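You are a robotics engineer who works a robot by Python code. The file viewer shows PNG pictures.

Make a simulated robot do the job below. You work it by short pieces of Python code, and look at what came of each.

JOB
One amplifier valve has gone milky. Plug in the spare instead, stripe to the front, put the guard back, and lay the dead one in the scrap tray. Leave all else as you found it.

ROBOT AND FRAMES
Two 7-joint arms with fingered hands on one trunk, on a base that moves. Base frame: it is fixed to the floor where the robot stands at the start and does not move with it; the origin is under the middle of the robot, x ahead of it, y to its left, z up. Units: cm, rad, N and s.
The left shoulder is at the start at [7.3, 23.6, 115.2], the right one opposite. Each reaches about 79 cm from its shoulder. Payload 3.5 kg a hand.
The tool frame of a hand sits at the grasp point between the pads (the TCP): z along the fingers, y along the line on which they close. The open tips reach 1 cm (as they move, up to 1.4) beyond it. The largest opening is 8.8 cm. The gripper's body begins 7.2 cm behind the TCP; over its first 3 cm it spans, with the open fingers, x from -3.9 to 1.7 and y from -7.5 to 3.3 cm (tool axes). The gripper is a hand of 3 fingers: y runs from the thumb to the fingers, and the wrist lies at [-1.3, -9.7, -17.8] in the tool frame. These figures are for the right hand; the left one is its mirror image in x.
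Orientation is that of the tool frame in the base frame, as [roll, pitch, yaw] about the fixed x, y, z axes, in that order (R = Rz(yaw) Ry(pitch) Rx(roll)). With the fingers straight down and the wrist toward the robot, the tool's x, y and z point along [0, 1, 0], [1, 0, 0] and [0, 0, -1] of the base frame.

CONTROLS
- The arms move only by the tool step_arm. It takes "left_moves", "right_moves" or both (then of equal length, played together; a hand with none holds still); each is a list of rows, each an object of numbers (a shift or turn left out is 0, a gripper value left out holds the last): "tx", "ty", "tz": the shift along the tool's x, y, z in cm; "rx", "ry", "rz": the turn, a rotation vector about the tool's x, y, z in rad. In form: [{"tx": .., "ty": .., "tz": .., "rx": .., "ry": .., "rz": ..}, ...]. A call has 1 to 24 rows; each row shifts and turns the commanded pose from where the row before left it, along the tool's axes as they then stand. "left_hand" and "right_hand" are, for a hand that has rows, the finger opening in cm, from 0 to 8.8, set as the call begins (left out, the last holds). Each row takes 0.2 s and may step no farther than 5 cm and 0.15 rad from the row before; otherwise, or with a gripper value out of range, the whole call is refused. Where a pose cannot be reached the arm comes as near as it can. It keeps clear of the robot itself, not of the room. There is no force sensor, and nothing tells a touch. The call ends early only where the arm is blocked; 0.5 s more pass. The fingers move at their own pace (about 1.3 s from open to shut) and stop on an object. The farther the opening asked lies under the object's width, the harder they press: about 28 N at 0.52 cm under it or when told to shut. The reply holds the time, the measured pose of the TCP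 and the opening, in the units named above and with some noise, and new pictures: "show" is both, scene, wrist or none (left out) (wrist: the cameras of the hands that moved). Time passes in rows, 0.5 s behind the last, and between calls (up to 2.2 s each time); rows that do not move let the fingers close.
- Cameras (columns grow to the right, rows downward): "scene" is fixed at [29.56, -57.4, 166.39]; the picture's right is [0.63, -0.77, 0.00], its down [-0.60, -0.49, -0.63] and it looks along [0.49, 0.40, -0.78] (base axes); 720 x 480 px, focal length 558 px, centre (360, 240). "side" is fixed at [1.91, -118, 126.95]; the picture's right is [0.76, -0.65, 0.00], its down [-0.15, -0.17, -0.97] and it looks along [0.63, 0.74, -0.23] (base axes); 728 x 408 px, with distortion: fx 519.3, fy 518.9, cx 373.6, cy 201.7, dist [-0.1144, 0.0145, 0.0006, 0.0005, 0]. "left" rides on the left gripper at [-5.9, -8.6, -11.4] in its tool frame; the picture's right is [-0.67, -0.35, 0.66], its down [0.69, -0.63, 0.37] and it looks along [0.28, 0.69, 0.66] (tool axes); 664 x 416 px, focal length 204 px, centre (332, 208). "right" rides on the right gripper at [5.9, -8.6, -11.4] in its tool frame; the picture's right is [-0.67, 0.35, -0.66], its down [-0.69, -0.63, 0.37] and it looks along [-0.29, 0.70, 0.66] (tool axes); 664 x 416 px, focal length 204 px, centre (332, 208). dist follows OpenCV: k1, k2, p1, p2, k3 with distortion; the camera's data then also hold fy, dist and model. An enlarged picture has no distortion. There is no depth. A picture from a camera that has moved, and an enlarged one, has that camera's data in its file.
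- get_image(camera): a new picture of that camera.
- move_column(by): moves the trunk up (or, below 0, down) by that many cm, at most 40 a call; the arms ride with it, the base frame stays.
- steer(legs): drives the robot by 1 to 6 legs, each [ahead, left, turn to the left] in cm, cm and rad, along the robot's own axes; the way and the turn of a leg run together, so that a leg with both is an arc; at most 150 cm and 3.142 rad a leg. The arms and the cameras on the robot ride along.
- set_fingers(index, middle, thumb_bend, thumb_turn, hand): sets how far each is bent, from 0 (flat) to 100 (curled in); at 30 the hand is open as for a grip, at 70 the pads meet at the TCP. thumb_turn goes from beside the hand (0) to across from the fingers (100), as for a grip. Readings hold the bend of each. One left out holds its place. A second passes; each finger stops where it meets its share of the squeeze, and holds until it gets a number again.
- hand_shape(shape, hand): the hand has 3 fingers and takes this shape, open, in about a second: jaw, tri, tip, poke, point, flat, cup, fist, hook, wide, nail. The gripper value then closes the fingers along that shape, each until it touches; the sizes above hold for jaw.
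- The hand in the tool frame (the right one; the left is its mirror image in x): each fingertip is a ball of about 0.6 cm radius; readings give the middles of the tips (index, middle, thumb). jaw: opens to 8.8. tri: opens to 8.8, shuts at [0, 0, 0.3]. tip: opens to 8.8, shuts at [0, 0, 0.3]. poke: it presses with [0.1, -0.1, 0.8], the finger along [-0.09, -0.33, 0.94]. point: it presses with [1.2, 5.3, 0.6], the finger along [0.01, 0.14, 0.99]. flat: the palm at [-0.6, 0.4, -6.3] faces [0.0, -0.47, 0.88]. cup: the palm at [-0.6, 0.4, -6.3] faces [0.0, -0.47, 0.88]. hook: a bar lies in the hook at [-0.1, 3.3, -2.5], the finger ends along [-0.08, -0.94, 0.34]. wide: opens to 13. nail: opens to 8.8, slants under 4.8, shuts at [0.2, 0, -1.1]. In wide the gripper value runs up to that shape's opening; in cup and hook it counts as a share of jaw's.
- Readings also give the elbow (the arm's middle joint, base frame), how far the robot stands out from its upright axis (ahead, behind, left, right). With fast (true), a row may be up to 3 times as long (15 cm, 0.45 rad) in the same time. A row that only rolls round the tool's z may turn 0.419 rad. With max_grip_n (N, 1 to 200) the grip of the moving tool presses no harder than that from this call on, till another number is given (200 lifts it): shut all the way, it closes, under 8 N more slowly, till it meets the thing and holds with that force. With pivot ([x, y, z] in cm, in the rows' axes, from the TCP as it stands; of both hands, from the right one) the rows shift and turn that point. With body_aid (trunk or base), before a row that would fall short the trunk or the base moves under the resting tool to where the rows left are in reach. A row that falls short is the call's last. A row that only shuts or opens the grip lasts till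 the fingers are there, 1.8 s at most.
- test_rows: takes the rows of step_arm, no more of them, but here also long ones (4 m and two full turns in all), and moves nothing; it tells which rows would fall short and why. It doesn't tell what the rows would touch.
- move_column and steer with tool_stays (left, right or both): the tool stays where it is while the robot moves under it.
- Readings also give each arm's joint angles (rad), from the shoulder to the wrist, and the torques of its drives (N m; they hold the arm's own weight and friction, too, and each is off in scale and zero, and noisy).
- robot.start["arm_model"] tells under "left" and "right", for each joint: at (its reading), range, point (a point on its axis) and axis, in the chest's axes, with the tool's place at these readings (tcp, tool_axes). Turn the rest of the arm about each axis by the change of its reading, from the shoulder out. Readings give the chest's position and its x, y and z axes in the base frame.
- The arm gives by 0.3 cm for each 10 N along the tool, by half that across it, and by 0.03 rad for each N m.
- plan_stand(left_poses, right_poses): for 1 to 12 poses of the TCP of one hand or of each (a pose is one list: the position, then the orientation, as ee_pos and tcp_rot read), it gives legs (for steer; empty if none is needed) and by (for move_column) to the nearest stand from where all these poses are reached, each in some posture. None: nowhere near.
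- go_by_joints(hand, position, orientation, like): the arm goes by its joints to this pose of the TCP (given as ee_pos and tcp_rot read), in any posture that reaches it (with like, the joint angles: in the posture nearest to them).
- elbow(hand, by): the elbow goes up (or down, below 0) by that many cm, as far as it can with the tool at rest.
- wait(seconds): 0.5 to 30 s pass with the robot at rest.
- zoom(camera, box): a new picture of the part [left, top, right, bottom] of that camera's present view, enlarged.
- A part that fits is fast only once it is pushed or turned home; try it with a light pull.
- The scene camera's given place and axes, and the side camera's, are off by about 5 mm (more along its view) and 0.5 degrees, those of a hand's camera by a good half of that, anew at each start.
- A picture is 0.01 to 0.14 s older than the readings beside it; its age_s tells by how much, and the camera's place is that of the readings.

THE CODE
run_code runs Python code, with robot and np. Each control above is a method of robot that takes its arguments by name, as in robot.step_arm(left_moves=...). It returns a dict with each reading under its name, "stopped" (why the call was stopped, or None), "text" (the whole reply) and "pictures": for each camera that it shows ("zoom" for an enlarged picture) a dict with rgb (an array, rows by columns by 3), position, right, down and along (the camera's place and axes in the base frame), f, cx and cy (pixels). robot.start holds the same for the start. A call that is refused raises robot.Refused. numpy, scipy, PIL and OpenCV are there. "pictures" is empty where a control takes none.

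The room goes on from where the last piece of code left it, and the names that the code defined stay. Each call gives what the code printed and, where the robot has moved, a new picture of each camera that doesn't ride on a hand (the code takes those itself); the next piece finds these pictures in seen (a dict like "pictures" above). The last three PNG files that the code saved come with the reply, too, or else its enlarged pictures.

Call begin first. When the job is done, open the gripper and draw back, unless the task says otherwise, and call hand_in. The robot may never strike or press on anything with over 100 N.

Request:
begin()

```text
The code runs in /workdir/runs/start0.
time_s: 0.0
left_ee_pos: [56.02, 2.99, 108.53]
left_tcp_rot: [-3.14, -0.003, 1.57]
left_opening: 8.74
left_shape: jaw
left_bend: [30.0, 30.0, 30.0, 97.0]
left_fingertips: [[-0.53, 4.87, 0.18], [0.91, 4.92, 0.31], [0.03, -5.08, 0.06]]
left_joint angles: [1.272, -0.187, 0.049, 1.621, 0.991, -2.838, 1.525]
left_joint torques: [12.77, 1.18, 0.23, 3.66, -0.11, 0.15, 0.04]
left_elbow: [32.26, 12.01, 102.56]
right_ee_pos: [39.97, -32.93, 99.24]
right_tcp_rot: [-3.14, -0.001, 1.569]
right_opening: 8.75
right_shape: jaw
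right_bend: [30.0, 30.0, 30.0, 97.0]
right_fingertips: [[0.53, 4.85, 0.19], [-0.88, 4.98, 0.26], [-0.05, -4.94, 0.09]]
right_joint angles: [0.248, 1.248, 0.194, 2.412, 1.682, -1.901, 1.398]
right_joint torques: [7.8, 12.06, 5.76, 0.85, -0.2, 0.17, 0.01]
right_elbow: [11.73, -52.52, 105.29]
trunk travel left (down, up): [-22.3, 23.2]
robot x, y, heading: [0.11, -0.21, -0.003]
stands out: [62.4, 23.0, 31.6, 60.2]
chest position: [1.66, -0.17, 114.55]
chest axes: [[0.9894, 0.0002, -0.1455], [0.0, 1.0, 0.0017], [0.1455, -0.0017, 0.9894]]
at 0 s; pictures: scene, side
```

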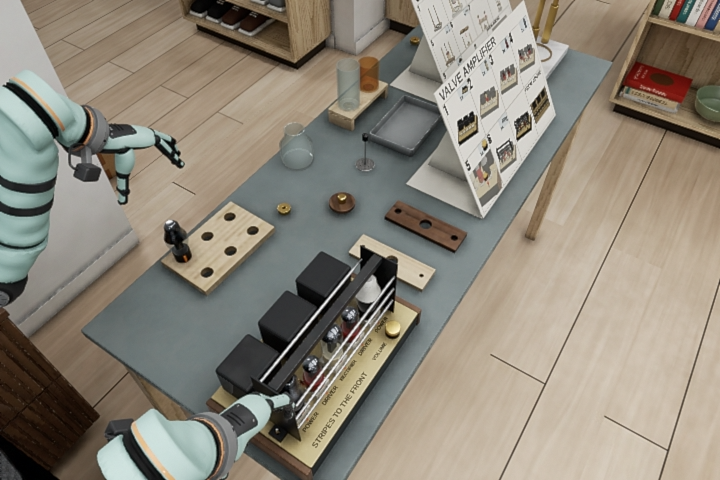

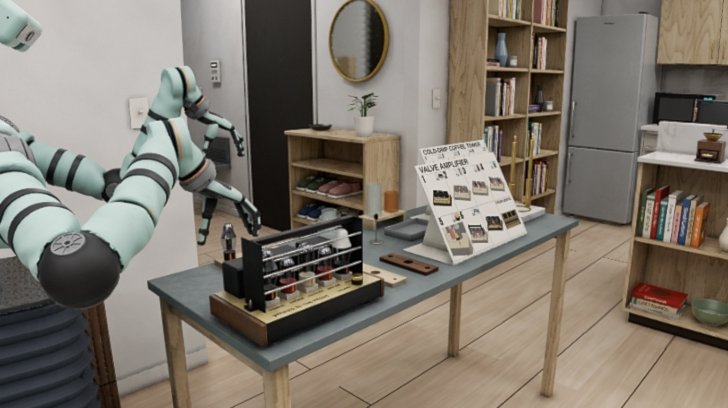

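```python
from PIL import Image
import cv2
def sv(p,name):
    Image.fromarray(np.asarray(p['rgb']).astype(np.uint8)).save(name)
print(robot.start.keys())
print(robot.start['arm_model'])
r=robot.zoom(camera='scene',box=[420,0,570,220]); sv(r['pictures']['zoom'],'a.png')
print({k:v for k,v in r['pictures']['zoom'].items() if k!='rgb'}, r['pictures']['zoom']['rgb'].shape)
r=robot.zoom(camera='side',box=[410,140,540,270]); sv(r['pictures']['zoom'],'b.png')
r=robot.zoom(camera='scene',box=[200,230,440,480]); sv(r['pictures']['zoom'],'c.png')
```

```text
dict_keys(['stopped', 'text', 'time_s', 'left_ee_pos', 'left_tcp_rot', 'left_opening', 'left_shape', 'left_bend', 'left_fingertips', 'left_joint angles', 'left_joint torques', 'left_elbow', 'right_ee_pos', 'right_tcp_rot', 'right_opening', 'right_shape', 'right_bend', 'right_fingertips', 'right_joint angles', 'right_joint torques', 'right_elbow', 'trunk travel left (down, up)', 'robot x, y, heading', 'stands out', 'chest position', 'chest axes', 'pictures', 'arm_model'])
{'left': {'at': [1.27235, -0.18675, 0.04922, 1.62193, 0.99135, -2.8386, 1.52559], 'range': [[-1.15192, 2.96706], [-0.40143, 2.56563], [-2.56563, 2.56563], [0.03491, 2.51327], [-2.86234, 2.86234], [-2.86234, 2.86234], [-3.00197, 3.00197]], 'point': [[3.66, 17.49, 0.06], [5.56, 23.82, 1.39], [13.21, 20.47, -2.07], [31.94, 11.97, -7.5], [36.89, 8.87, 0.11], [42.12, 4.64, 18.35], [46.05, 4.63, 14.49]], 'axis': [[0.0006, -0.9558, -0.2939], [0.2914, -0.281, 0.9144], [-0.8458, 0.3709, 0.3835], [-0.432, -0.8979, -0.0844], [-0.2693, 0.2178, -0.9381], [-0.9632, -0.0396, -0.2658], [-0.7129, 0.0017, 0.7013]], 'slides': [False, False, False, False, False, False, False], 'tcp': [54.33, 3.33, 2.19], 'tool_axes': [[0.0001, 1.0, -0.0023], [0.9891, 0.0002, 0.1473], [0.1473, -0.0022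, -0.9891]]}, 'right': {'at': [0.24853, 1.24808, 0.19443, 2.41135, 1.6832, -1.90066, 1.39731], 'range': [[-1.15192, 2.96706], [-0.40143, 2.56563], [-2.56563, 2.56563], [0.03491, 2.51327], [-2.86234, 2.86234], [-2.86234, 2.86234], [-3.00197, 3.00197]], 'point': [[3.66, -17.11, 0.11], [4.14, -23.83, 0.18], [5.44, -32.35, -2.51], [11.11, -52.22, -7.6], [17.93, -47.53, -2.74], [27.66, -33.74, 6.91], [31.58, -33.75, 3.05]], 'axis': [[-0.0011, -0.9548, 0.2971], [-0.9686, -0.0729, -0.2376], [0.1441, -0.9436, -0.298], [-0.3858, -0.3309, 0.8612], [0.5005, 0.7091, 0.4967], [0.9547, -0.1489, 0.2577], [0.7129, -0.0018, -0.7013]], 'slides': [False, False, False, False, False, False, False], 'tcp': [39.86, -32.52, -9.25], 'tool_axes': [[0.0, 1.0, -0.0025], [0.9891, 0.0003, 0.1473], [0.1473, -0.0025, -0.9891]]}}
{'position': array([ 29.56, -57.4 , 166.39]), 'right': array([ 0.6328, -0.7744,  0.    ]), 'down': array([-0.6025, -0.4923, -0.6281]), 'along': array([ 0.4864,  0.3975, -0.7781]), 'f': 1217.0, 'cx': 65.5, 'cy': 523.6, 'age_s': 0.026} (480, 720, 3)
at 0 s; pictures: a.png, b.png, c.png
```

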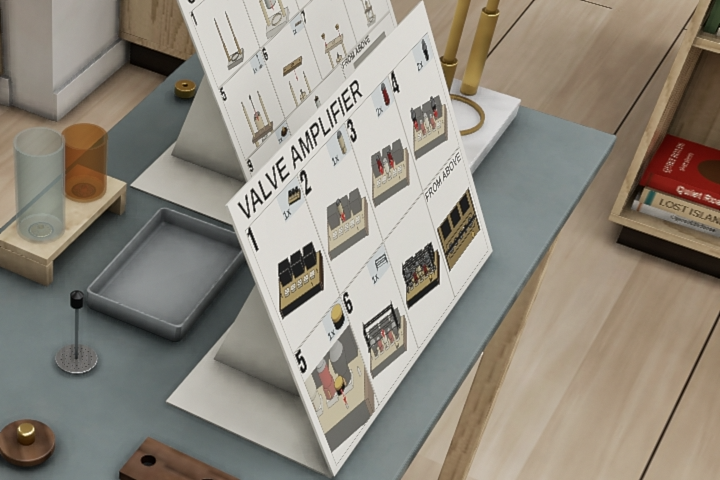

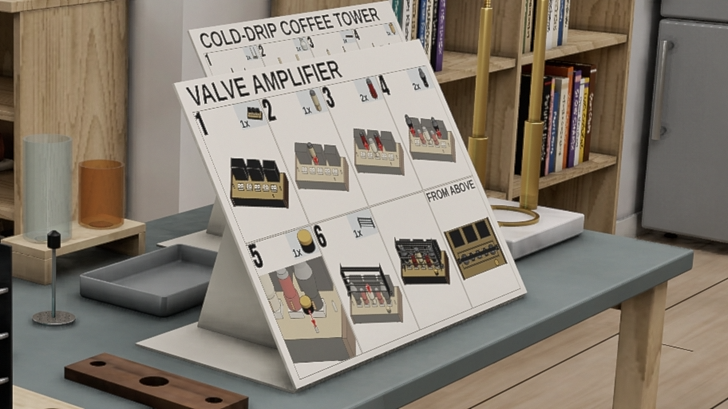

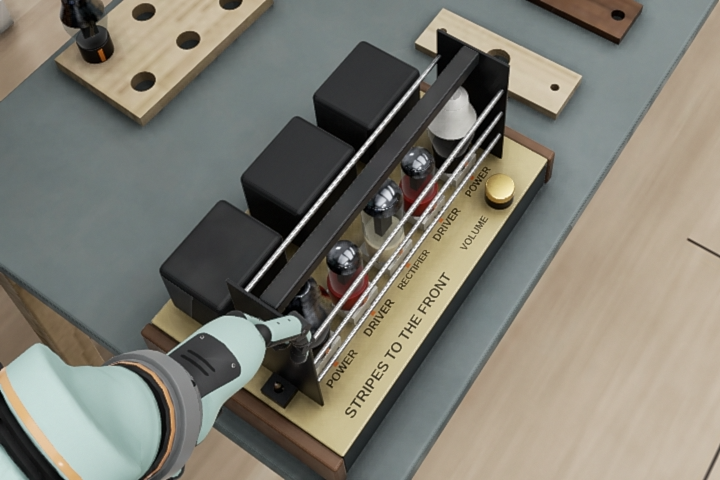

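```python
def Z(cam,box,name):
    r=robot.zoom(camera=cam,box=box); p=r['pictures']['zoom']; sv(p,name); return p
z1=Z('side',[200,210,400,350],'a.png')
z2=Z('scene',[330,235,430,335],'b.png')
z3=Z('scene',[150,195,280,300],'c.png')
```

```text
at 0 s; pictures: a.png, b.png, c.png
```

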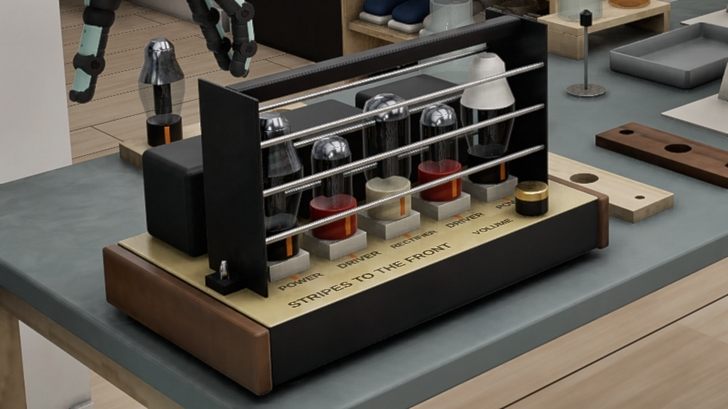

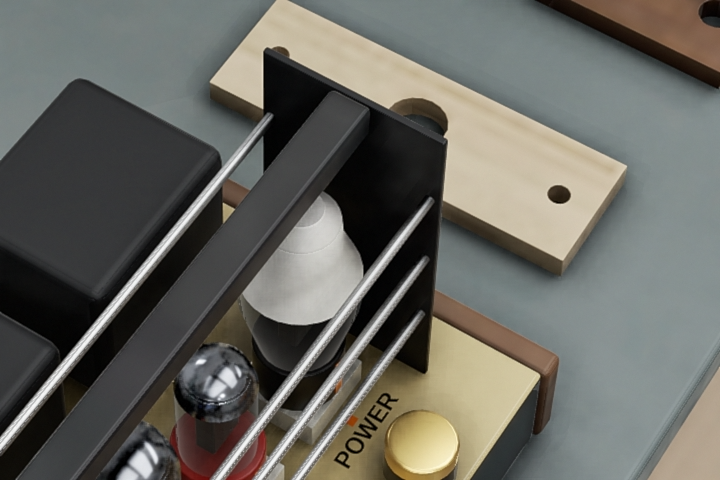

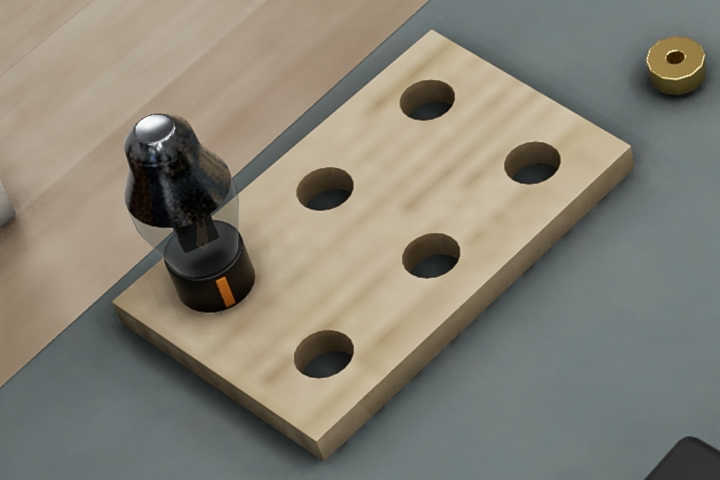

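```python
z4=Z('side',[430,200,530,265],'a.png')
pl=robot.get_image(camera='left')['pictures']['left']; sv(pl,'b.png')
pr=robot.get_image(camera='right')['pictures']['right']; sv(pr,'c.png')
print({k:v for k,v in pl.items() if k!='rgb'})
print({k:v for k,v in pr.items() if k!='rgb'})
print({k:v for k,v in robot.start['pictures']['side'].items() if k!='rgb'})
```

```text
{'position': array([ 47.38,  -2.89, 119.92]), 'right': array([-0.3477, -0.6694, -0.6565]), 'down': array([-0.6307,  0.6851, -0.3646]), 'along': array([ 0.6938,  0.2874, -0.6603]), 'f': 203.8, 'cx': 332.0, 'cy': 208.0, 'age_s': 0.037}
{'position': array([ 31.31, -27.21, 110.7 ]), 'right': array([ 0.3494, -0.6705,  0.6546]), 'down': array([-0.6305, -0.6849, -0.365 ]), 'along': array([ 0.6931, -0.2852, -0.6621]), 'f': 203.8, 'cx': 332.0, 'cy': 208.0, 'age_s': 0.043}
{'position': array([   1.91, -118.  ,  126.95]), 'right': array([ 0.7608, -0.649 ,  0.    ]), 'down': array([-0.1483, -0.1738, -0.9735]), 'along': array([ 0.6318,  0.7407, -0.2285]), 'f': 519.3, 'cx': 373.6, 'cy': 201.7, 'fy': 518.9, 'dist': array([-0.1144,  0.0145,  0.0006,  0.0005,  0.    ]), 'model': 'radial', 'age_s': 0.041}
at 0 s; pictures: a.png, b.png, c.png
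```

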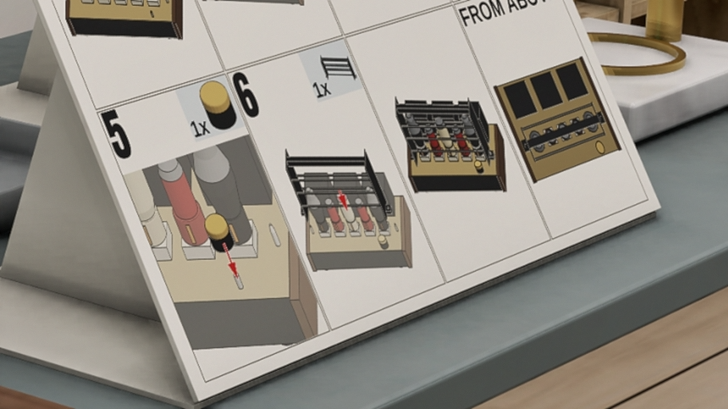

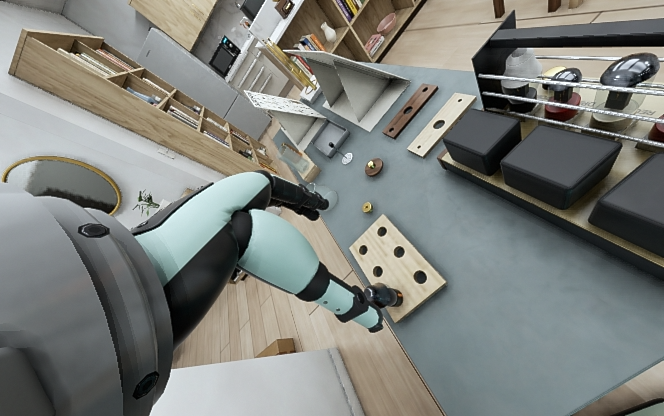

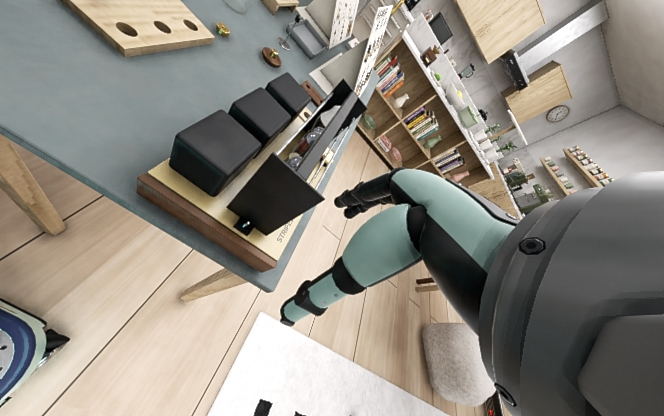

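```python
from scipy.spatial.transform import Rotation as Rot
def ray(p,u,v):
    if 'dist' in p and p.get('dist') is not None:
        K=np.array([[p['f'],0,p['cx']],[0,p.get('fy',p['f']),p['cy']],[0,0,1]])
        x,y=cv2.undistortPoints(np.array([[[u,v]]],float),K,np.array(p['dist'],float))[0,0]
    else:
        x=(u-p['cx'])/p['f']; y=(v-p['cy'])/p['f']
    d=np.array(p['along'])+x*np.array(p['right'])+y*np.array(p['down'])
    return np.array(p['position'],float), d/np.linalg.norm(d)
def onz(p,u,v,z):
    o,d=ray(p,u,v); return o+d*(z-o[2])/d[2]
def tri(*obs):
    A=np.zeros((3,3));b=np.zeros(3);rs=[]
    for p,u,v in obs:
        o,d=ray(p,u,v);M=np.eye(3)-np.outer(d,d);A+=M;b+=M@o;rs.append((o,M))
    X=np.linalg.solve(A,b)
    return X.round(2),[round(float(np.linalg.norm(M@(X-o))),2) for o,M in rs]
def proj(p,X):
    d=np.array(X,float)-np.array(p['position'])
    x=d@p['right']/(d@p['along']);y=d@p['down']/(d@p['along'])
    if 'dist' in p and p.get('dist') is not None:
        k=p['dist'];r2=x*x+y*y;s=1+k[0]*r2+k[1]*r2*r2
        x,y=x*s+2*k[2]*x*y+k[3]*(r2+2*x*x),y*s+k[2]*(r2+2*y*y)+2*k[3]*x*y
    return np.array([p['cx']+p['f']*x,p['cy']+p.get('fy',p['f'])*y])
zA=Z('scene',[200,230,440,480],'a.png')
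S=robot.start['pictures']['scene']; D=robot.start['pictures']['side']
print('guard far front top', tri((z2,446,139),(z1,547,27)))
print('guard near back top', tri((zA,228,281),(z1,198,79)))
print('guard near front bottom', tri((zA,323,405),(z1,267,297)))
print('pin top', tri((zA,279,385),(z1,224,262)))
print('knob', tri((zA,500,187),(z1,532,187)))
print('spare top', tri((z3,155,128),(z1,160,41)))
print('milky top', tri((z2,308,209),(z1,486,55)))
print('table corner', tri((S,83,330),(D,148,283)))
print('table corner far', tri((S,612,62),(D,578,221)))
print('plate front near corner', tri((zA,345,457),(z1,270,326)))
print('plate front far corner', tri((zA,547,157),(z1,597,196)))
```

```text
guard far front top (array([ 73.96, -29.17,  95.86]), [0.29, 0.29])
guard near back top (array([ 45.88, -25.23,  96.3 ]), [0.1, 0.1])
guard near front bottom (array([ 46.68, -32.05,  81.99]), [0.15, 0.15])
pin top (array([ 45.21, -28.93,  83.97]), [0.1, 0.1])
knob (array([ 70.24, -31.71,  83.94]), [0.32, 0.32])
spare top (array([59.51, 11.7 , 88.65]), [0.34, 0.34])
milky top (array([ 70.  , -26.45,  93.71]), [0.18, 0.18])
table corner (array([37.39, 14.75, 76.01]), [0.13, 0.13])
table corner far (array([183.15, -25.21,  74.9 ]), [0.56, 0.56])
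plate front near corner (array([ 44.81, -36.  ,  81.93]), [0.08, 0.08])
plate front far corner (array([ 76.48, -32.46,  81.81]), [0.26, 0.26])
at 0 s; pictures: a.png
```

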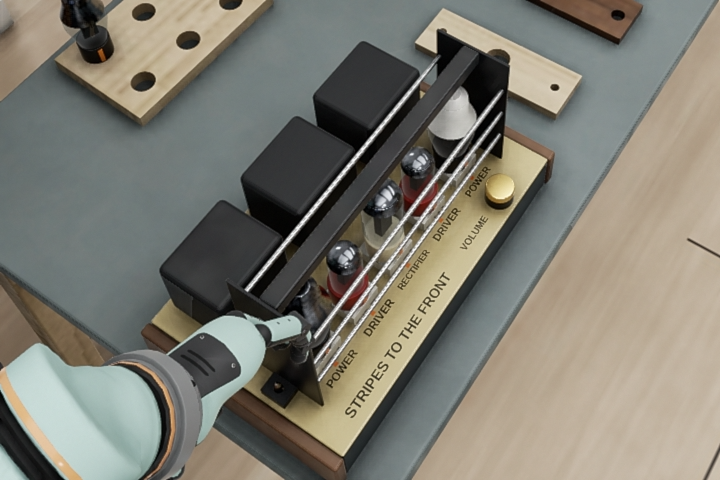

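```python
zt=Z('scene',[320,50,460,180],'a.png')
zt2=Z('side',[350,175,450,255],'b.png')
zo=Z('scene',[260,110,470,300],'c.png')
print('table near right corner',onz(D,268,366,75.7).round(1))
print('table far left',onz(S,417,30,75.7).round(1))
for n,(u,v) in dict(wall1=(138,248),wall2=(40,343),wallc=(95,170),cab=(97,420),cab2=(55,470),shoe=(296,68),shoe2=(186,20),shelf=(613,112),shelf2=(719,150),leg=(531,238)).items():
    print(n,onz(S,u,v,0).round(0))
for n,(u,v) in dict(wall1=(207,362),wall2=(120,400),shelf=(628,322),shelf2=(727,352),leg=(547,395),leg2=(453,355)).items():
    print(n,onz(D,u,v,0).round(0))
for n,(u,v) in dict(t1=(368,133),t2=(403,95),t3=(443,112),t4=(410,150)).items():
    print(n,onz(S,u,v,77.8).round(1))
```

```text
table near right corner [ 42.3 -40.5  75.7]
table far left [159.8  26.9  75.7]
wall1 [77. 90.  0.]
wall2 [32. 82.  0.]
wallc [ 92. 139.   0.]
cab [28. 45.  0.]
cab2 [12. 42.  0.]
shoe [200. 124.   0.]
shoe2 [195. 204.   0.]
shelf [269. -16.   0.]
shelf2 [273. -63.   0.]
leg [176. -23.   0.]
wall1 [81. 95.  0.]
wall2 [39. 88.  0.]
shelf [272. -16.   0.]
shelf2 [275. -66.   0.]
leg [178. -23.   0.]
leg2 [174.  26.   0.]
t1 [111.9   7.4  77.8]
t2 [129.2   9.7  77.8]
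t3 [130.   -2.2  77.8]
t4 [113.4  -4.1  77.8]
at 0 s; pictures: a.png, b.png, c.png
```

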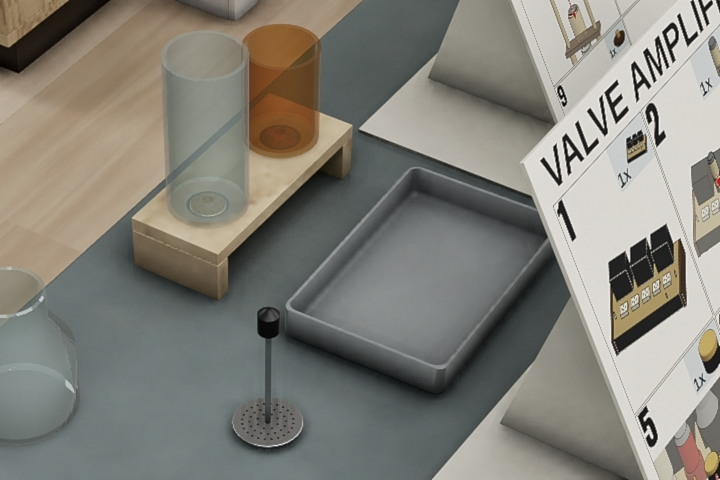

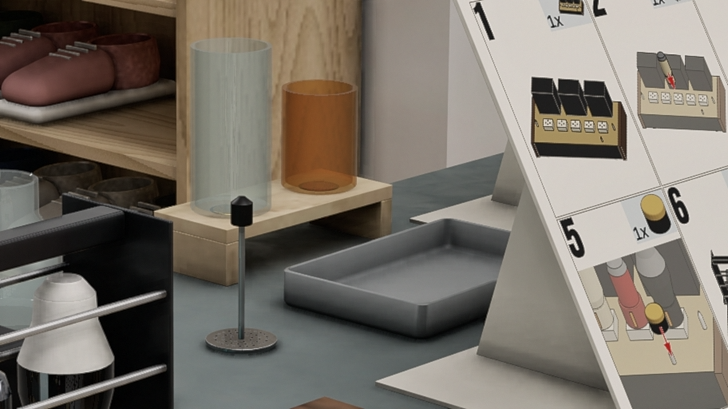

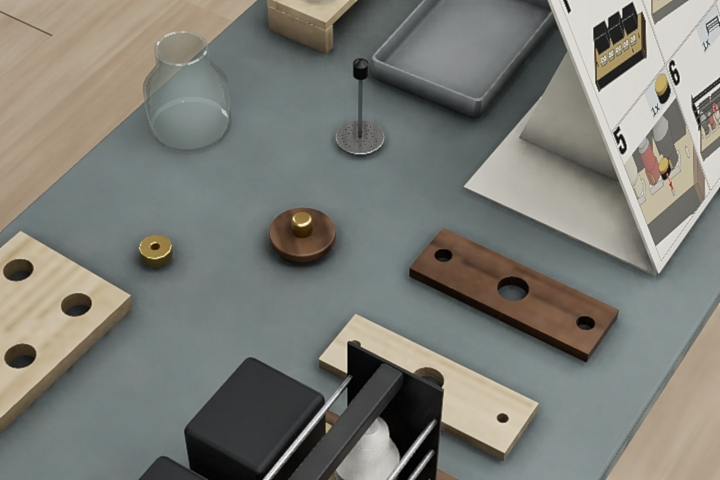

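```python
from scipy.optimize import least_squares
ST={'r':robot.start}
def upd(r):
    ST['r']=r; return r
def pose(h,r=None):
    r=r or ST['r']
    return np.array(r[h+'_ee_pos'],float), Rot.from_euler('xyz',r[h+'_tcp_rot']).as_matrix()
def Rdown(yaw_deg,tilt_deg=0):
    # tool z down, tool y along base direction yaw; tilt: turn about tool x
    a=np.radians(yaw_deg); y=np.array([np.cos(a),np.sin(a),0]); z=np.array([0,0,-1.]); x=np.cross(y,z)
    return np.c_[x,y,z]@Rot.from_rotvec([np.radians(tilt_deg),0,0]).as_matrix()
def eul(R): return Rot.from_matrix(R).as_euler('xyz').tolist()
def mkrows(p0,R0,p1,R1,step=2.5,rstep=0.1,n=None):
    p1=np.array(p1,float); rv=Rot.from_matrix(R0.T@R1).as_rotvec()
    if n is None: n=int(max(1,np.ceil(np.linalg.norm(p1-p0)/step),np.ceil(np.linalg.norm(rv)/rstep)))
    rows=[];R=R0.copy();dR=Rot.from_rotvec(rv/n).as_matrix()
    for i in range(n):
        t=R.T@((p1-p0)/n)
        rows.append(dict(tx=float(t[0]),ty=float(t[1]),tz=float(t[2]),rx=float(rv[0]/n),ry=float(rv[1]/n),rz=float(rv[2]/n)))
        R=R@dR
    return rows
AM=robot.start['arm_model']
def chest(r=None):
    r=r or ST['r']; return np.array(r['chest position']),np.array(r['chest axes']).T
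def fk(h,q,ch=None,pts=False):
    m=AM[h];R=np.eye(3);t=np.zeros(3);P=[]
    for i in range(7):
        pt=np.array(m['point'][i]);ax=np.array(m['axis'][i]);ax=ax/np.linalg.norm(ax)
        P.append(R@pt+t)
        Ri=Rot.from_rotvec(ax*(q[i]-m['at'][i])).as_matrix()
        t=t+R@(pt-Ri@pt);R=R@Ri
    c,C=ch or chest()
    p=c+C@(R@np.array(m['tcp'])+t);Rt=C@R@np.array(m['tool_axes']).T
    if pts: return p,Rt,[c+C@x for x in P]
    return p,Rt
def ik(h,p,R,q0=None,ch=None):
    q0=np.array(q0 if q0 is not None else ST['r'][h+'_joint angles']);rg=np.array(AM[h]['range'])
    def f(q):
        a,B=fk(h,q,ch);return np.r_[a-p,20*Rot.from_matrix(B.T@R).as_rotvec(),0.05*(q-q0)]
    s=least_squares(f,np.clip(q0,rg[:,0]+.03,rg[:,1]-.03),bounds=(rg[:,0]+.02,rg[:,1]-.02))
    return s.x,np.linalg.norm(s.fun[:6])
print(fk('right',robot.start['right_joint angles']),pose('right'))
c,C=chest()
for dx,dy in [(0,0),(6,0),(6,4)]:
  ch=(c+[dx,dy,0],C);print(dx,dy)
  for n,p,yw in [('guard',[60.3,-27.2,95],96),('guardup',[60.3,-27.2,112],96),('park',[58,-7,89],96),('sock',[70,-26.5,90],96),('sock',[70,-26.5,90],60),('sockup',[70,-26.5,105],96),('sockup',[70,-26.5,105],60),('spare',[59.5,11.7,85],96),('spare',[59.5,11.7,85],60),('hole',[60,5,85],96)]:
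    q,e=ik('right',np.array(p),Rdown(yw),ch=ch);print(' ',n,yw,round(e,2),q.round(2),fk('right',q,ch,True)[2][3].round(0))
```

```text
(array([ 39.74231204, -32.67212256,  99.52159374]), array([[ 1.50507448e-04,  1.00004753e+00,  1.92263484e-03],
       [ 1.00000343e+00, -2.65310368e-04, -1.54038494e-03],
       [-1.52388362e-03,  1.92371882e-03, -1.00005087e+00]])) (array([ 39.97, -32.93,  99.24]), array([[ 0.00179632,  0.99999712, -0.00159085],
       [ 0.99999789, -0.00179473,  0.00100286],
       [ 0.001     , -0.00159265, -0.99999823]]))
0 0
  guard 96 0.0 [ 1.23  0.5   0.18  0.74  2.01 -2.62 -0.48] [ 35. -32. 106.]
  guardup 96 0.0 [ 1.63  0.69 -0.18  0.5   2.56 -2.84 -0.15] [ 36. -33. 119.]
  park 96 0.0 [ 1.11  0.23 -0.15  1.01  1.75 -2.11 -0.47] [ 34. -25. 100.]
  sock 96 5.21 [ 1.5   0.58 -1.22  0.2   2.68 -1.69 -1.31] [ 37. -29. 112.]
  sock 60 1.05 [ 1.47  0.58 -1.06  0.2   2.42 -1.41 -0.9 ] [ 37. -29. 112.]
  sockup 96 5.18 [ 1.73  0.65 -1.21  0.2   2.78 -1.96 -1.05] [ 37. -29. 119.]
  sockup 60 0.94 [ 1.7   0.65 -0.93  0.19  2.34 -1.7  -0.64] [ 37. -29. 119.]
  spare 96 1.7 [ 1.59 -0.05 -1.29  0.2   2.48 -1.27 -0.99] [ 34. -11. 109.]
  spare 60 0.0 [ 1.25 -0.02 -0.53  0.79  1.16 -1.26 -0.01] [ 33. -15. 102.]
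  hole 96 0.25 [ 1.49 -0.01 -0.26  0.19  1.56 -1.54 -0.98] [ 35. -14. 109.]
6 0
  guard 96 0.0 [ 0.97  0.61  0.03  1.23  2.4  -2.68 -0.14] [ 36. -37. 101.]
  guardup 96 0.0 [ 1.36  0.9  -0.3   1.11  2.84 -2.66  0.05] [ 39. -40. 114.]
  park 96 0.0 [ 0.92  0.28 -0.21  1.41  1.87 -2.19 -0.22] [ 36. -27.  96.]
  sock 96 1.12 [ 1.47  0.58 -0.95  0.19  2.54 -1.93 -1.19] [ 43. -30. 112.]
  sock 60 0.0 [ 1.04  0.56 -0.05  0.95  1.63 -1.83 -0.39] [ 38. -35. 102.]
  sockup 96 1.04 [ 1.7   0.66 -0.95  0.19  2.7  -2.24 -0.87] [ 43. -30. 119.]
  sockup 60 0.0 [ 1.29  0.62  0.01  0.96  1.82 -2.19 -0.05] [ 41. -34. 109.]
  spare 96 0.0 [ 1.21 -0.07 -0.37  0.81  1.47 -1.66 -0.53] [ 38. -14. 101.]
  spare 60 0.0 [ 1.07  0.06 -0.65  1.21  1.13 -1.42  0.28] [ 37. -19.  97.]
  hole 96 0.0 [ 1.09  0.06 -0.35  1.02  1.56 -1.81 -0.47] [ 38. -19.  98.]
6 4
  guard 96 0.0 [ 0.97  0.67  0.06  1.15  2.47 -2.74 -0.18] [ 36. -34. 102.]
  guardup 96 0.58 [ 1.38  1.04 -0.47  1.07  2.84 -2.49 -0.19] [ 37. -39. 116.]
  park 96 0.0 [ 0.88  0.34 -0.15  1.43  1.95 -2.27 -0.22] [ 35. -25.  95.]
  sock 96 1.79 [ 1.45  0.65 -1.05  0.19  2.64 -1.94 -1.24] [ 42. -28. 112.]
  sock 60 0.0 [ 1.06  0.6   0.    0.85  1.65 -1.86 -0.48] [ 38. -32. 103.]
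  sockup 96 1.74 [ 1.69  0.72 -1.01  0.19  2.77 -2.26 -0.91] [ 42. -28. 119.]
  sockup 60 0.0 [ 1.31  0.67  0.06  0.87  1.83 -2.23 -0.13] [ 41. -32. 110.]
  spare 96 0.0 [ 1.12  0.01 -0.37  0.97  1.52 -1.76 -0.47] [ 38. -14.  99.]
  spare 60 0.0 [ 1.01  0.15 -0.62  1.34  1.18 -1.48  0.27] [ 37. -18.  96.]
  hole 96 0.0 [ 1.03  0.13 -0.31  1.12  1.62 -1.9  -0.44] [ 37. -18.  97.]
at 0 s; pictures: none, as the robot has not moved
```

```python
P=[[60.3,-27.2,95],[60.3,-27.2,112],[58,-7,89],[70,-26.5,88],[70,-26.5,105],[59.5,11.7,84],[59.5,11.7,105]]
print(robot.plan_stand(right_poses=[p+eul(Rdown(96)) for p in P])['text'])
def go(h,p,R=None,step=2.5,rstep=0.1,grip=None,n=None,quiet=False,**kw):
    p0,R0=pose(h)
    if R is None: R=R0
    rows=mkrows(p0,R0,p,R,step,rstep,n)
    for i in range(0,len(rows),24):
        a={h+'_moves':rows[i:i+24]}
        if grip is not None: a[h+'_hand']=grip
        r=upd(robot.step_arm(**a,**kw))
        if r['stopped']: print('STOPPED',r['stopped']);break
    p1,R1=pose(h)
    if not quiet: print(h,'at',p1,'err',(p1-np.array(p)).round(2),'rot err',np.degrees(Rot.from_matrix(R1@R.T).as_rotvec()).round(1),'open',r[h+'_opening'],'q',r[h+'_joint angles'])
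    return r
r=go('right',[36,-33,110])
print(r['text'])
```

```text
legs: [[15.0, 0.0, 0.0], [0.0, 0.0, 0.262]]
by: 0.0
right at [ 36.06 -32.77 110.04] err [0.06 0.23 0.04] rot err [0. 0. 0.] open 8.76 q [0.243, 1.531, 0.541, 2.409, 2.157, -1.979, 1.52]
time_s: 1.6
left_ee_pos: [56.05, 3.03, 108.55]
left_tcp_rot: [-3.14, -0.003, 1.57]
left_opening: 8.74
left_shape: jaw
left_bend: [30.0, 30.0, 30.0, 97.0]
left_fingertips: [[-0.53, 4.87, 0.18], [0.91, 4.92, 0.31], [0.03, -5.08, 0.06]]
left_joint angles: [1.269, -0.182, 0.044, 1.618, 0.993, -2.831, 1.524]
left_joint torques: [13.74, 1.24, 0.4, 3.81, -0.24, 0.1, 0.0]
left_elbow: [32.21, 12.29, 102.61]
right_ee_pos: [36.06, -32.77, 110.04]
right_tcp_rot: [-3.14, -0.001, 1.569]
right_opening: 8.76
right_shape: jaw
right_bend: [30.0, 30.0, 30.0, 97.0]
right_fingertips: [[0.53, 4.85, 0.19], [-0.88, 4.98, 0.26], [-0.05, -4.94, 0.09]]
right_joint angles: [0.243, 1.531, 0.541, 2.409, 2.157, -1.979, 1.52]
right_joint torques: [7.09, 12.68, 4.89, -2.23, -0.24, 0.14, -0.06]
right_elbow: [10.09, -53.8, 114.75]
right joints allow a turn about the tool's z of: [1.396, -1.396]
trunk travel left (down, up): [-22.3, 23.2]
robot x, y, heading: [0.11, -0.21, -0.003]
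stands out: [62.4, 23.0, 31.6, 60.9]
chest position: [1.51, -0.21, 114.65]
chest axes: [[0.9896, 0.0002, -0.1438], [0.0, 1.0, 0.0017], [0.1438, -0.0016, 0.9896]]
at 2 s; pictures: scene, side
```

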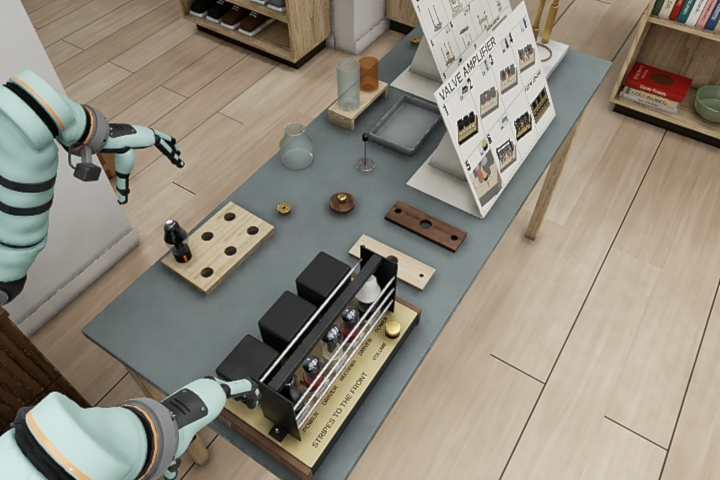

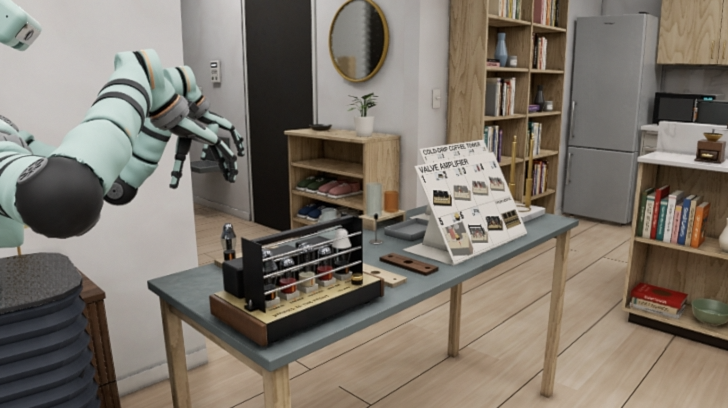

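```python
REF={}
REF['scene']=robot.get_image(camera='scene')['pictures']['scene']
REF['side']=robot.get_image(camera='side')['pictures']['side']
REF['foot_sc']=Z('scene',[230,375,350,455],'a.png')
REF['foot_sd']=Z('side',[205,255,326,323],'b.png')
REF['valve_sd']=Z('side',[280,220,401,288],'c.png')
REF['valve_sc']=Z('scene',[310,245,430,325],'d.png')
REF['amp_sc']=Z('scene',[200,230,440,480],'e.png')
REF['amp_sd']=Z('side',[200,210,400,350],'f.png')
REF['spare_sc']=Z('scene',[125,205,245,285],'g.png')
REF['spare_sd']=Z('side',[170,210,291,278],'h.png')
import os,time
for n in 'abc':
    Image.open(n+'.png').save('o_'+n+'.png')
```

```text
at 2 s; pictures: o_a.png, o_b.png, o_c.png
```

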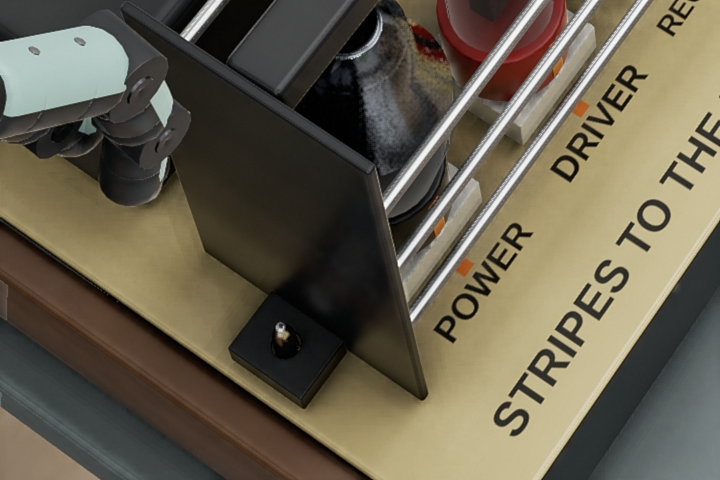

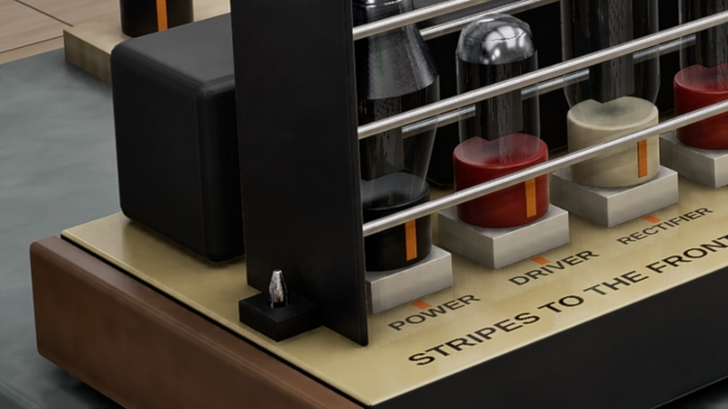

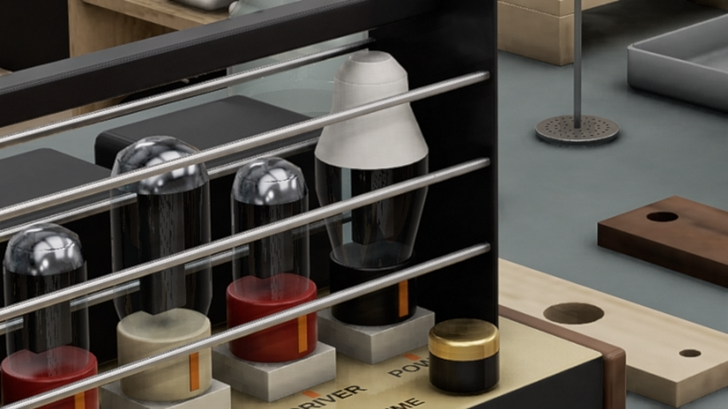

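```python
sv(REF['spare_sc'],'a.png');sv(REF['spare_sd'],'b.png');sv(REF['amp_sc'],'c.png')
```

```text
at 2 s; pictures: a.png, b.png, c.png
```

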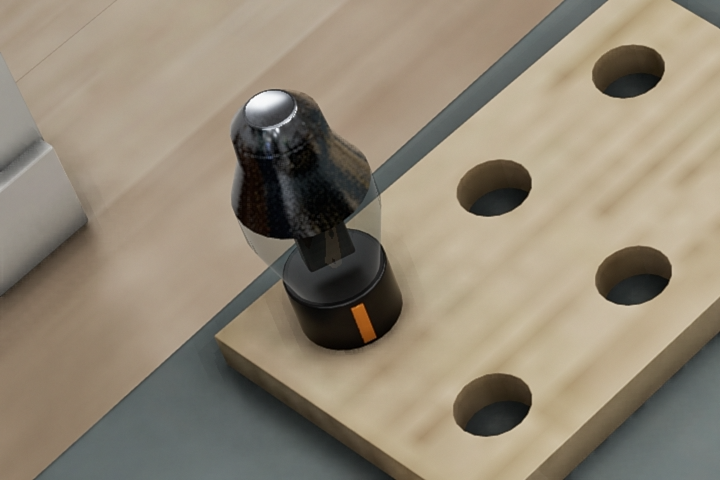

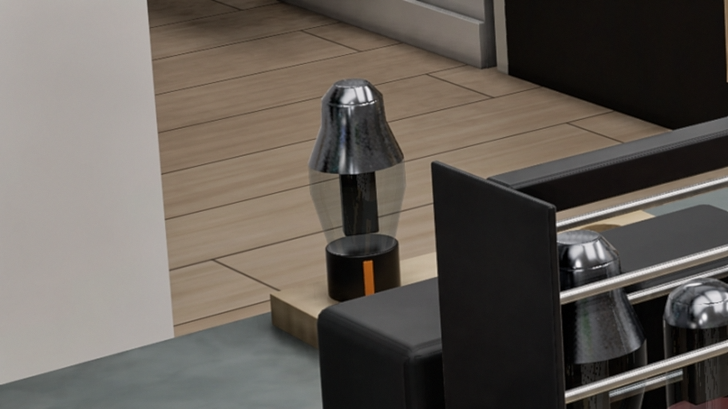

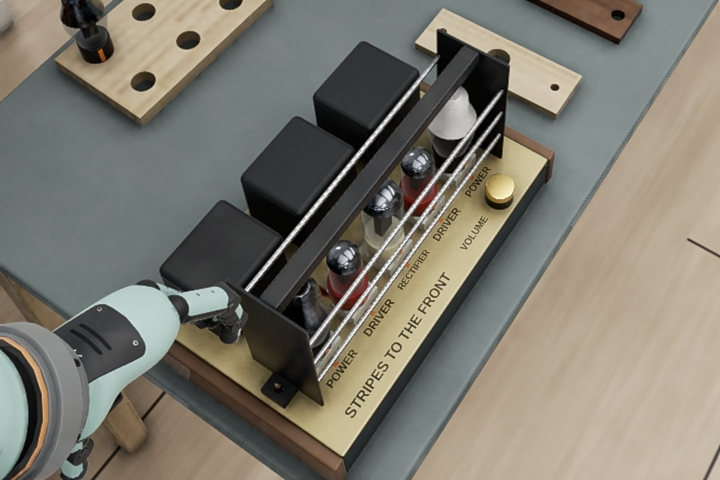

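```python
pr=robot.get_image(camera='right')['pictures']['right']; sv(pr,'a.png')
zb=Z('side',[0,230,300,408],'b.png')
# draw where x=20,25,30 at y=0 project
for x in (15,20,25,30):
    print(x,[proj(zb,[x,-8,z]).round(0) for z in (60,75,85)])
```

```text
15 [array([223., 395.]), array([201., 255.]), array([186., 156.])]
20 [array([279., 374.]), array([260., 238.]), array([247., 142.])]
25 [array([332., 354.]), array([316., 221.]), array([304., 128.])]
30 [array([383., 336.]), array([368., 206.]), array([358., 115.])]
at 2 s; pictures: a.png, b.png
```

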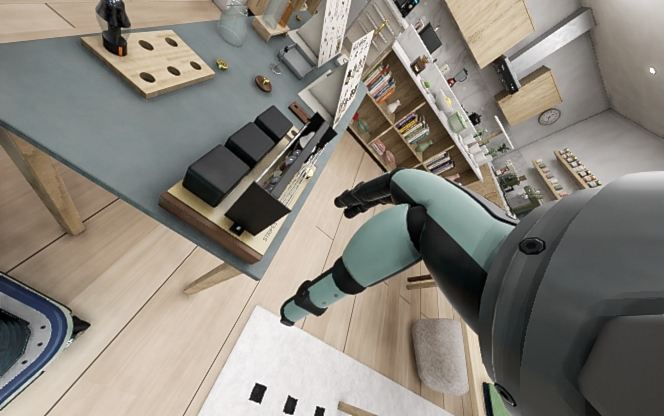

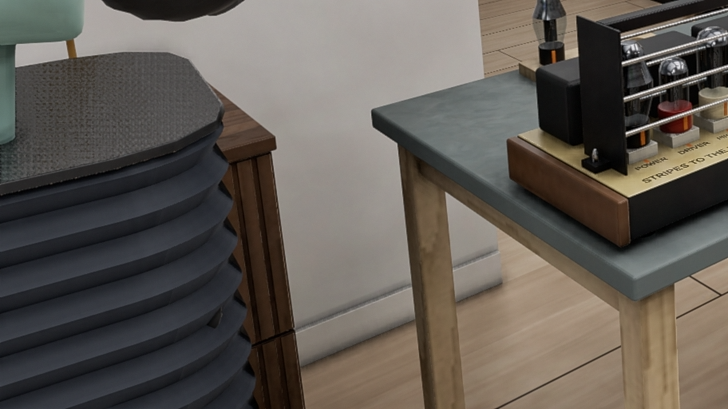

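```python
print('base corner',onz(pr,90,325,5).round(0),onz(pr,70,315,20).round(0),onz(pr,0,272,20).round(0))
c,C=chest()
for dx,dy,th in [(14,0,0),(14,0,0.1),(14,0,0.26)]:
  Rz=Rot.from_rotvec([0,0,th]).as_matrix()
  ch=(Rz@c+[dx,dy,0],Rz@C);print(dx,dy,th)
  for n,p,yw in [('guard',[60.3,-27.2,95],96),('guardup',[60.3,-27.2,111],96),('parkup',[58,-7,111],96),('park',[58,-7,89],96),('sock',[70,-26.5,89],96),('sock',[70,-26.5,89],60),('sockup',[70,-26.5,104],96),('sockup',[70,-26.5,104],60),('spare',[59.5,11.7,85],96),('spare',[59.5,11.7,85],60),('hole',[60,5,85],96)]:
    q,e=ik('right',np.array(p),Rdown(yw),q0=[1,.6,0,1.2,2,-2.3,-.2],ch=ch);print(' ',n,yw,round(e,2),q.round(2),fk('right',q,ch,True)[2][3].round(0))
```

```text
base corner [ 21. -19.   5.] [ 22. -14.  20.] [23.  6. 20.]
14 0 0
  guard 96 0.0 [ 0.72  0.84 -0.08  1.66  2.47 -2.34 -0.17] [ 38. -44. 100.]
  guardup 96 0.0 [ 1.15  1.18 -0.36  1.57  2.84 -2.25 -0.08] [ 40. -47. 113.]
  parkup 96 0.0 [ 1.3   0.66 -0.38  1.76  2.47 -2.18  0.38] [ 49. -34. 109.]
  park 96 0.0 [ 0.74  0.35 -0.29  1.79  1.94 -2.21  0.  ] [ 40. -31.  92.]
  sock 96 0.0 [ 0.95  0.54  0.01  1.07  2.1  -2.43 -0.49] [ 44. -35. 100.]
  sock 60 0.0 [ 0.75  0.52  0.1   1.45  1.7  -2.06 -0.12] [ 40. -36.  95.]
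  sockup 96 0.0 [ 1.21  0.79 -0.23  1.11  2.56 -2.53 -0.17] [ 47. -39. 109.]
  sockup 60 0.0 [ 1.01  0.76 -0.03  1.48  2.08 -2.22  0.25] [ 44. -40. 104.]
  spare 96 0.0 [ 0.93 -0.06 -0.46  1.32  1.43 -1.84 -0.21] [ 42. -17.  94.]
  spare 60 0.0 [ 0.79 -0.06 -0.57  1.57  0.97 -1.72  0.41] [ 39. -18.  91.]
  hole 96 0.0 [ 0.84  0.05 -0.39  1.47  1.55 -1.99 -0.18] [ 41. -21.  92.]
14 0 0.1
  guard 96 0.0 [ 0.57  0.92  0.05  1.74  2.5  -2.32 -0.16] [ 38. -44.  99.]
  guardup 96 0.43 [ 0.97  1.36 -0.26  1.68  2.84 -2.12 -0.16] [ 40. -48. 114.]
  parkup 96 0.0 [ 1.22  0.8  -0.33  1.86  2.5  -2.15  0.42] [ 50. -35. 109.]
  park 96 0.0 [ 0.65  0.44 -0.23  1.9   1.96 -2.19  0.05] [ 41. -31.  92.]
  sock 96 0.0 [ 0.82  0.66  0.06  1.21  2.19 -2.43 -0.43] [ 45. -36.  98.]
  sock 60 0.0 [ 0.63  0.58  0.21  1.56  1.75 -2.1  -0.06] [ 41. -36.  94.]
  sockup 96 0.0 [ 1.07  0.94 -0.17  1.24  2.62 -2.48 -0.14] [ 47. -40. 108.]
  sockup 60 0.0 [ 0.88  0.89  0.06  1.58  2.14 -2.21  0.29] [ 45. -41. 104.]
  spare 96 0.0 [ 0.85  0.02 -0.42  1.45  1.44 -1.9  -0.13] [ 43. -17.  93.]
  spare 60 0.0 [ 0.72  0.01 -0.51  1.68  0.97 -1.79  0.47] [ 40. -18.  90.]
  hole 96 0.0 [ 0.76  0.13 -0.34  1.6   1.58 -2.03 -0.11] [ 42. -21.  91.]
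14 0 0.26
  guard 96 0.0 [ 0.28  0.99  0.34  1.86  2.56 -2.33 -0.14] [ 39. -44.  99.]
  guardup 96 1.27 [ 0.41  1.52  0.26  1.8   2.84 -2.05 -0.18] [ 40. -49. 114.]
  parkup 96 0.0 [ 1.06  1.02 -0.19  2.01  2.55 -2.09  0.46] [ 53. -36. 109.]
  park 96 0.0 [ 0.48  0.57 -0.08  2.05  2.   -2.18  0.1 ] [ 42. -32.  91.]
  sock 96 0.0 [ 0.57  0.81  0.21  1.39  2.29 -2.41 -0.37] [ 45. -38.  97.]
  sock 60 0.0 [ 0.43  0.64  0.42  1.69  1.83 -2.18  0.  ] [ 41. -36.  92.]
  sockup 96 0.0 [ 0.79  1.15  0.01  1.4   2.69 -2.41 -0.13] [ 48. -42. 108.]
  sockup 60 0.0 [ 0.61  1.04  0.29  1.7   2.22 -2.2   0.33] [ 45. -42. 103.]
  spare 96 0.0 [ 0.73  0.14 -0.33  1.65  1.47 -1.97 -0.01] [ 45. -17.  91.]
  spare 60 0.0 [ 0.61  0.09 -0.4   1.85  0.98 -1.88  0.54] [ 41. -17.  88.]
  hole 96 0.0 [ 0.63  0.25 -0.24  1.78  1.62 -2.07 -0.01] [ 44. -22.  90.]
at 2 s; pictures: none, as the robot has not moved
```

```python
c,C=chest()
rng=np.random.default_rng(0)
def allik(h,p,R,ch,n=12):
    rg=np.array(AM[h]['range']);out=[]
    for i in range(n):
        q,e=ik(h,np.array(p,float),R,q0=rng.uniform(rg[:,0],rg[:,1]),ch=ch)
        if e<0.3: out.append(q)
    return out
for dx,dy,th in [(13,-5,-0.2),(14,-10,-0.2),(14,-10,-0.35)]:
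  Rz=Rot.from_rotvec([0,0,th]).as_matrix()
  ch=(Rz@c+[dx,dy,0],Rz@C);print(dx,dy,th)
  for n,p,yw in [('guard',[60.3,-27.2,95],-84),('guardup',[60.3,-27.2,111],-84),('parkup',[58,-7,111],-84),('park',[58,-7,89],-84),('sock',[70,-26.5,89],-84),('sock',[70,-26.5,89],-50),('sockup',[70,-26.5,104],-84),('sockup',[70,-26.5,104],-50),('spare',[59.5,11.7,85],-84),('spare',[59.5,11.7,85],-50),('spareup',[59.5,11.7,104],-84),('hole',[67,12,85],-84)]:
    q,e=ik('left',np.array(p),Rdown(yw),q0=[1,.3,0,1.2,1.8,-2.1,0],ch=ch);print(' ',n,yw,round(e,2),q.round(2),fk('left',q,ch,True)[2][3].round(0))
```

```text
13 -5 -0.2
  guard -84 0.0 [ 1.13 -0.07 -0.36  1.34  1.3  -1.9   0.26] [47.  4. 99.]
  guardup -84 0.0 [ 1.51  0.01 -0.28  1.25  1.65 -2.15  0.55] [ 51.   2. 110.]
  parkup -84 0.0 [ 1.26  0.68 -0.36  1.91  2.22 -2.13  0.75] [ 54.  23. 109.]
  park -84 0.0 [ 0.64  0.28 -0.24  1.94  1.63 -2.15  0.28] [42. 19. 90.]
  sock -84 0.0 [ 1.32 -0.03 -0.31  0.71  1.28 -1.48 -0.28] [ 49.   3. 104.]
  sock -50 0.0 [ 1.17 -0.04 -0.41  1.04  0.85 -1.49  0.51] [ 48.   4. 100.]
  sockup -84 0.0 [ 1.56  0.02 -0.22  0.77  1.44 -1.8  -0.01] [ 51.   2. 111.]
  sockup -50 0.0 [ 1.44 -0.   -0.3   1.08  1.09 -1.85  0.71] [ 50.   2. 108.]
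  spare -84 0.0 [ 0.36  0.5   0.14  1.93  1.93 -2.22 -0.07] [36. 29. 89.]
  spare -50 0.0 [ 0.26  0.29  0.22  2.15  1.46 -2.15  0.28] [31. 25. 86.]
  spareup -84 0.0 [ 0.71  1.    0.04  2.    2.42 -2.15  0.33] [ 44.  37. 103.]
  hole -84 0.0 [ 0.57  0.49  0.16  1.6   1.86 -2.23 -0.22] [41. 27. 91.]
14 -10 -0.2
  guard -84 0.0 [ 1.01  0.01 -0.35  1.56  1.42 -2.06  0.36] [47.  2. 96.]
  guardup -84 0.0 [ 1.43  0.18 -0.35  1.49  1.84 -2.2   0.7 ] [ 54.   2. 109.]
  parkup -84 0.0 [ 1.18  0.84 -0.29  2.01  2.32 -2.1   0.71] [ 53.  23. 109.]
  park -84 0.0 [ 0.55  0.39 -0.17  2.05  1.75 -2.16  0.27] [41. 18. 90.]
  sock -84 0.0 [ 1.13  0.04 -0.27  1.06  1.3  -1.7  -0.14] [50.  2. 99.]
  sock -50 0.0 [ 1.02  0.02 -0.36  1.31  0.89 -1.66  0.54] [47.  2. 96.]
  sockup -84 0.0 [ 1.39  0.1  -0.19  1.1   1.54 -2.03  0.17] [ 53.   0. 107.]
  sockup -50 0.0 [ 1.3   0.05 -0.25  1.34  1.19 -2.06  0.8 ] [ 51.   0. 104.]
  spare -84 0.0 [ 0.28  0.57  0.24  1.93  2.04 -2.26 -0.13] [35. 27. 90.]
  spare -50 0.0 [ 0.19  0.34  0.35  2.15  1.59 -2.18  0.22] [31. 22. 86.]
  spareup -84 0.0 [ 0.57  1.08  0.19  1.99  2.53 -2.19  0.25] [ 42.  35. 103.]
  hole -84 0.0 [ 0.5   0.56  0.23  1.6   1.97 -2.28 -0.25] [41. 24. 92.]
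14 -10 -0.35
  guard -84 0.0 [ 0.91  0.14 -0.28  1.74  1.48 -2.14  0.49] [50.  2. 95.]
  guardup -84 0.0 [ 1.36  0.4  -0.37  1.67  1.94 -2.2   0.83] [ 57.   2. 108.]
  parkup -84 0.0 [ 1.03  1.04 -0.15  2.13  2.38 -2.05  0.75] [ 55.  24. 109.]
  park -84 0.0 [ 0.4   0.49 -0.03  2.18  1.79 -2.16  0.33] [42. 19. 89.]
  sock -84 0.0 [ 0.97  0.17 -0.18  1.31  1.33 -1.83 -0.  ] [51.  2. 96.]
  sock -50 0.0 [ 0.88  0.11 -0.25  1.51  0.91 -1.8   0.61] [49.  2. 94.]
  sockup -84 0.0 [ 1.25  0.26 -0.16  1.34  1.65 -2.15  0.36] [ 55.   0. 104.]
  sockup -50 0.0 [ 1.18  0.17 -0.17  1.55  1.27 -2.26  0.94] [ 54.  -1. 102.]
  spare -84 0.0 [ 0.09  0.58  0.45  2.02  2.1  -2.29 -0.12] [35. 26. 89.]
  spare -50 0.0 [ 0.05  0.32  0.56  2.24  1.66 -2.22  0.22] [31. 21. 86.]
  spareup -84 0.0 [ 0.27  1.12  0.52  2.08  2.6  -2.23  0.3 ] [ 43.  34. 103.]
  hole -84 0.0 [ 0.31  0.62  0.42  1.72  2.04 -2.3  -0.22] [41. 25. 91.]
at 2 s; pictures: none, as the robot has not moved
```

```python
print('legs',onz(pr,76,236,0).round(0),onz(pr,86,230,0).round(0),onz(pr,186,293,0).round(0))
r=upd(robot.move_column(by=10)); print(r['text'])
```

```text
legs [41. 10.  0.] [44. 10.  0.] [ 44. -36.   0.]
time_s: 3.3
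left_ee_pos: [56.1, 2.89, 118.41]
left_tcp_rot: [-3.141, -0.006, 1.571]
left_opening: 8.74
left_shape: jaw
left_bend: [30.0, 30.0, 30.0, 97.0]
left_fingertips: [[-0.53, 4.87, 0.18], [0.91, 4.92, 0.31], [0.03, -5.08, 0.06]]
left_joint angles: [1.279, 0.23, -0.41, 1.489, 1.36, -2.477, 1.712]
left_joint torques: [14.99, 2.62, 3.93, 3.6, -0.25, -0.02, 0.09]
left_elbow: [33.28, 22.16, 117.86]
right_ee_pos: [36.06, -32.89, 119.97]
right_tcp_rot: [3.14, -0.002, 1.571]
right_opening: 8.76
right_shape: jaw
right_bend: [30.0, 30.0, 30.0, 97.0]
right_fingertips: [[0.53, 4.85, 0.19], [-0.88, 4.98, 0.26], [-0.05, -4.94, 0.09]]
right_joint angles: [-0.005, 1.792, 0.473, 2.316, 1.979, -1.522, 1.316]
right_joint torques: [7.72, 12.3, 5.93, -2.43, -0.19, 0.14, -0.02]
right_elbow: [5.51, -53.18, 132.33]
trunk travel left (down, up): [-32.3, 13.2]
robot x, y, heading: [0.11, -0.21, -0.003]
stands out: [62.5, 23.0, 30.2, 60.6]
chest position: [-1.27, -0.22, 124.78]
chest axes: [[0.9988, 0.0001, -0.0492], [0.0, 1.0, 0.0016], [0.0492, -0.0016, 0.9988]]
at 3 s; pictures: scene, side
```

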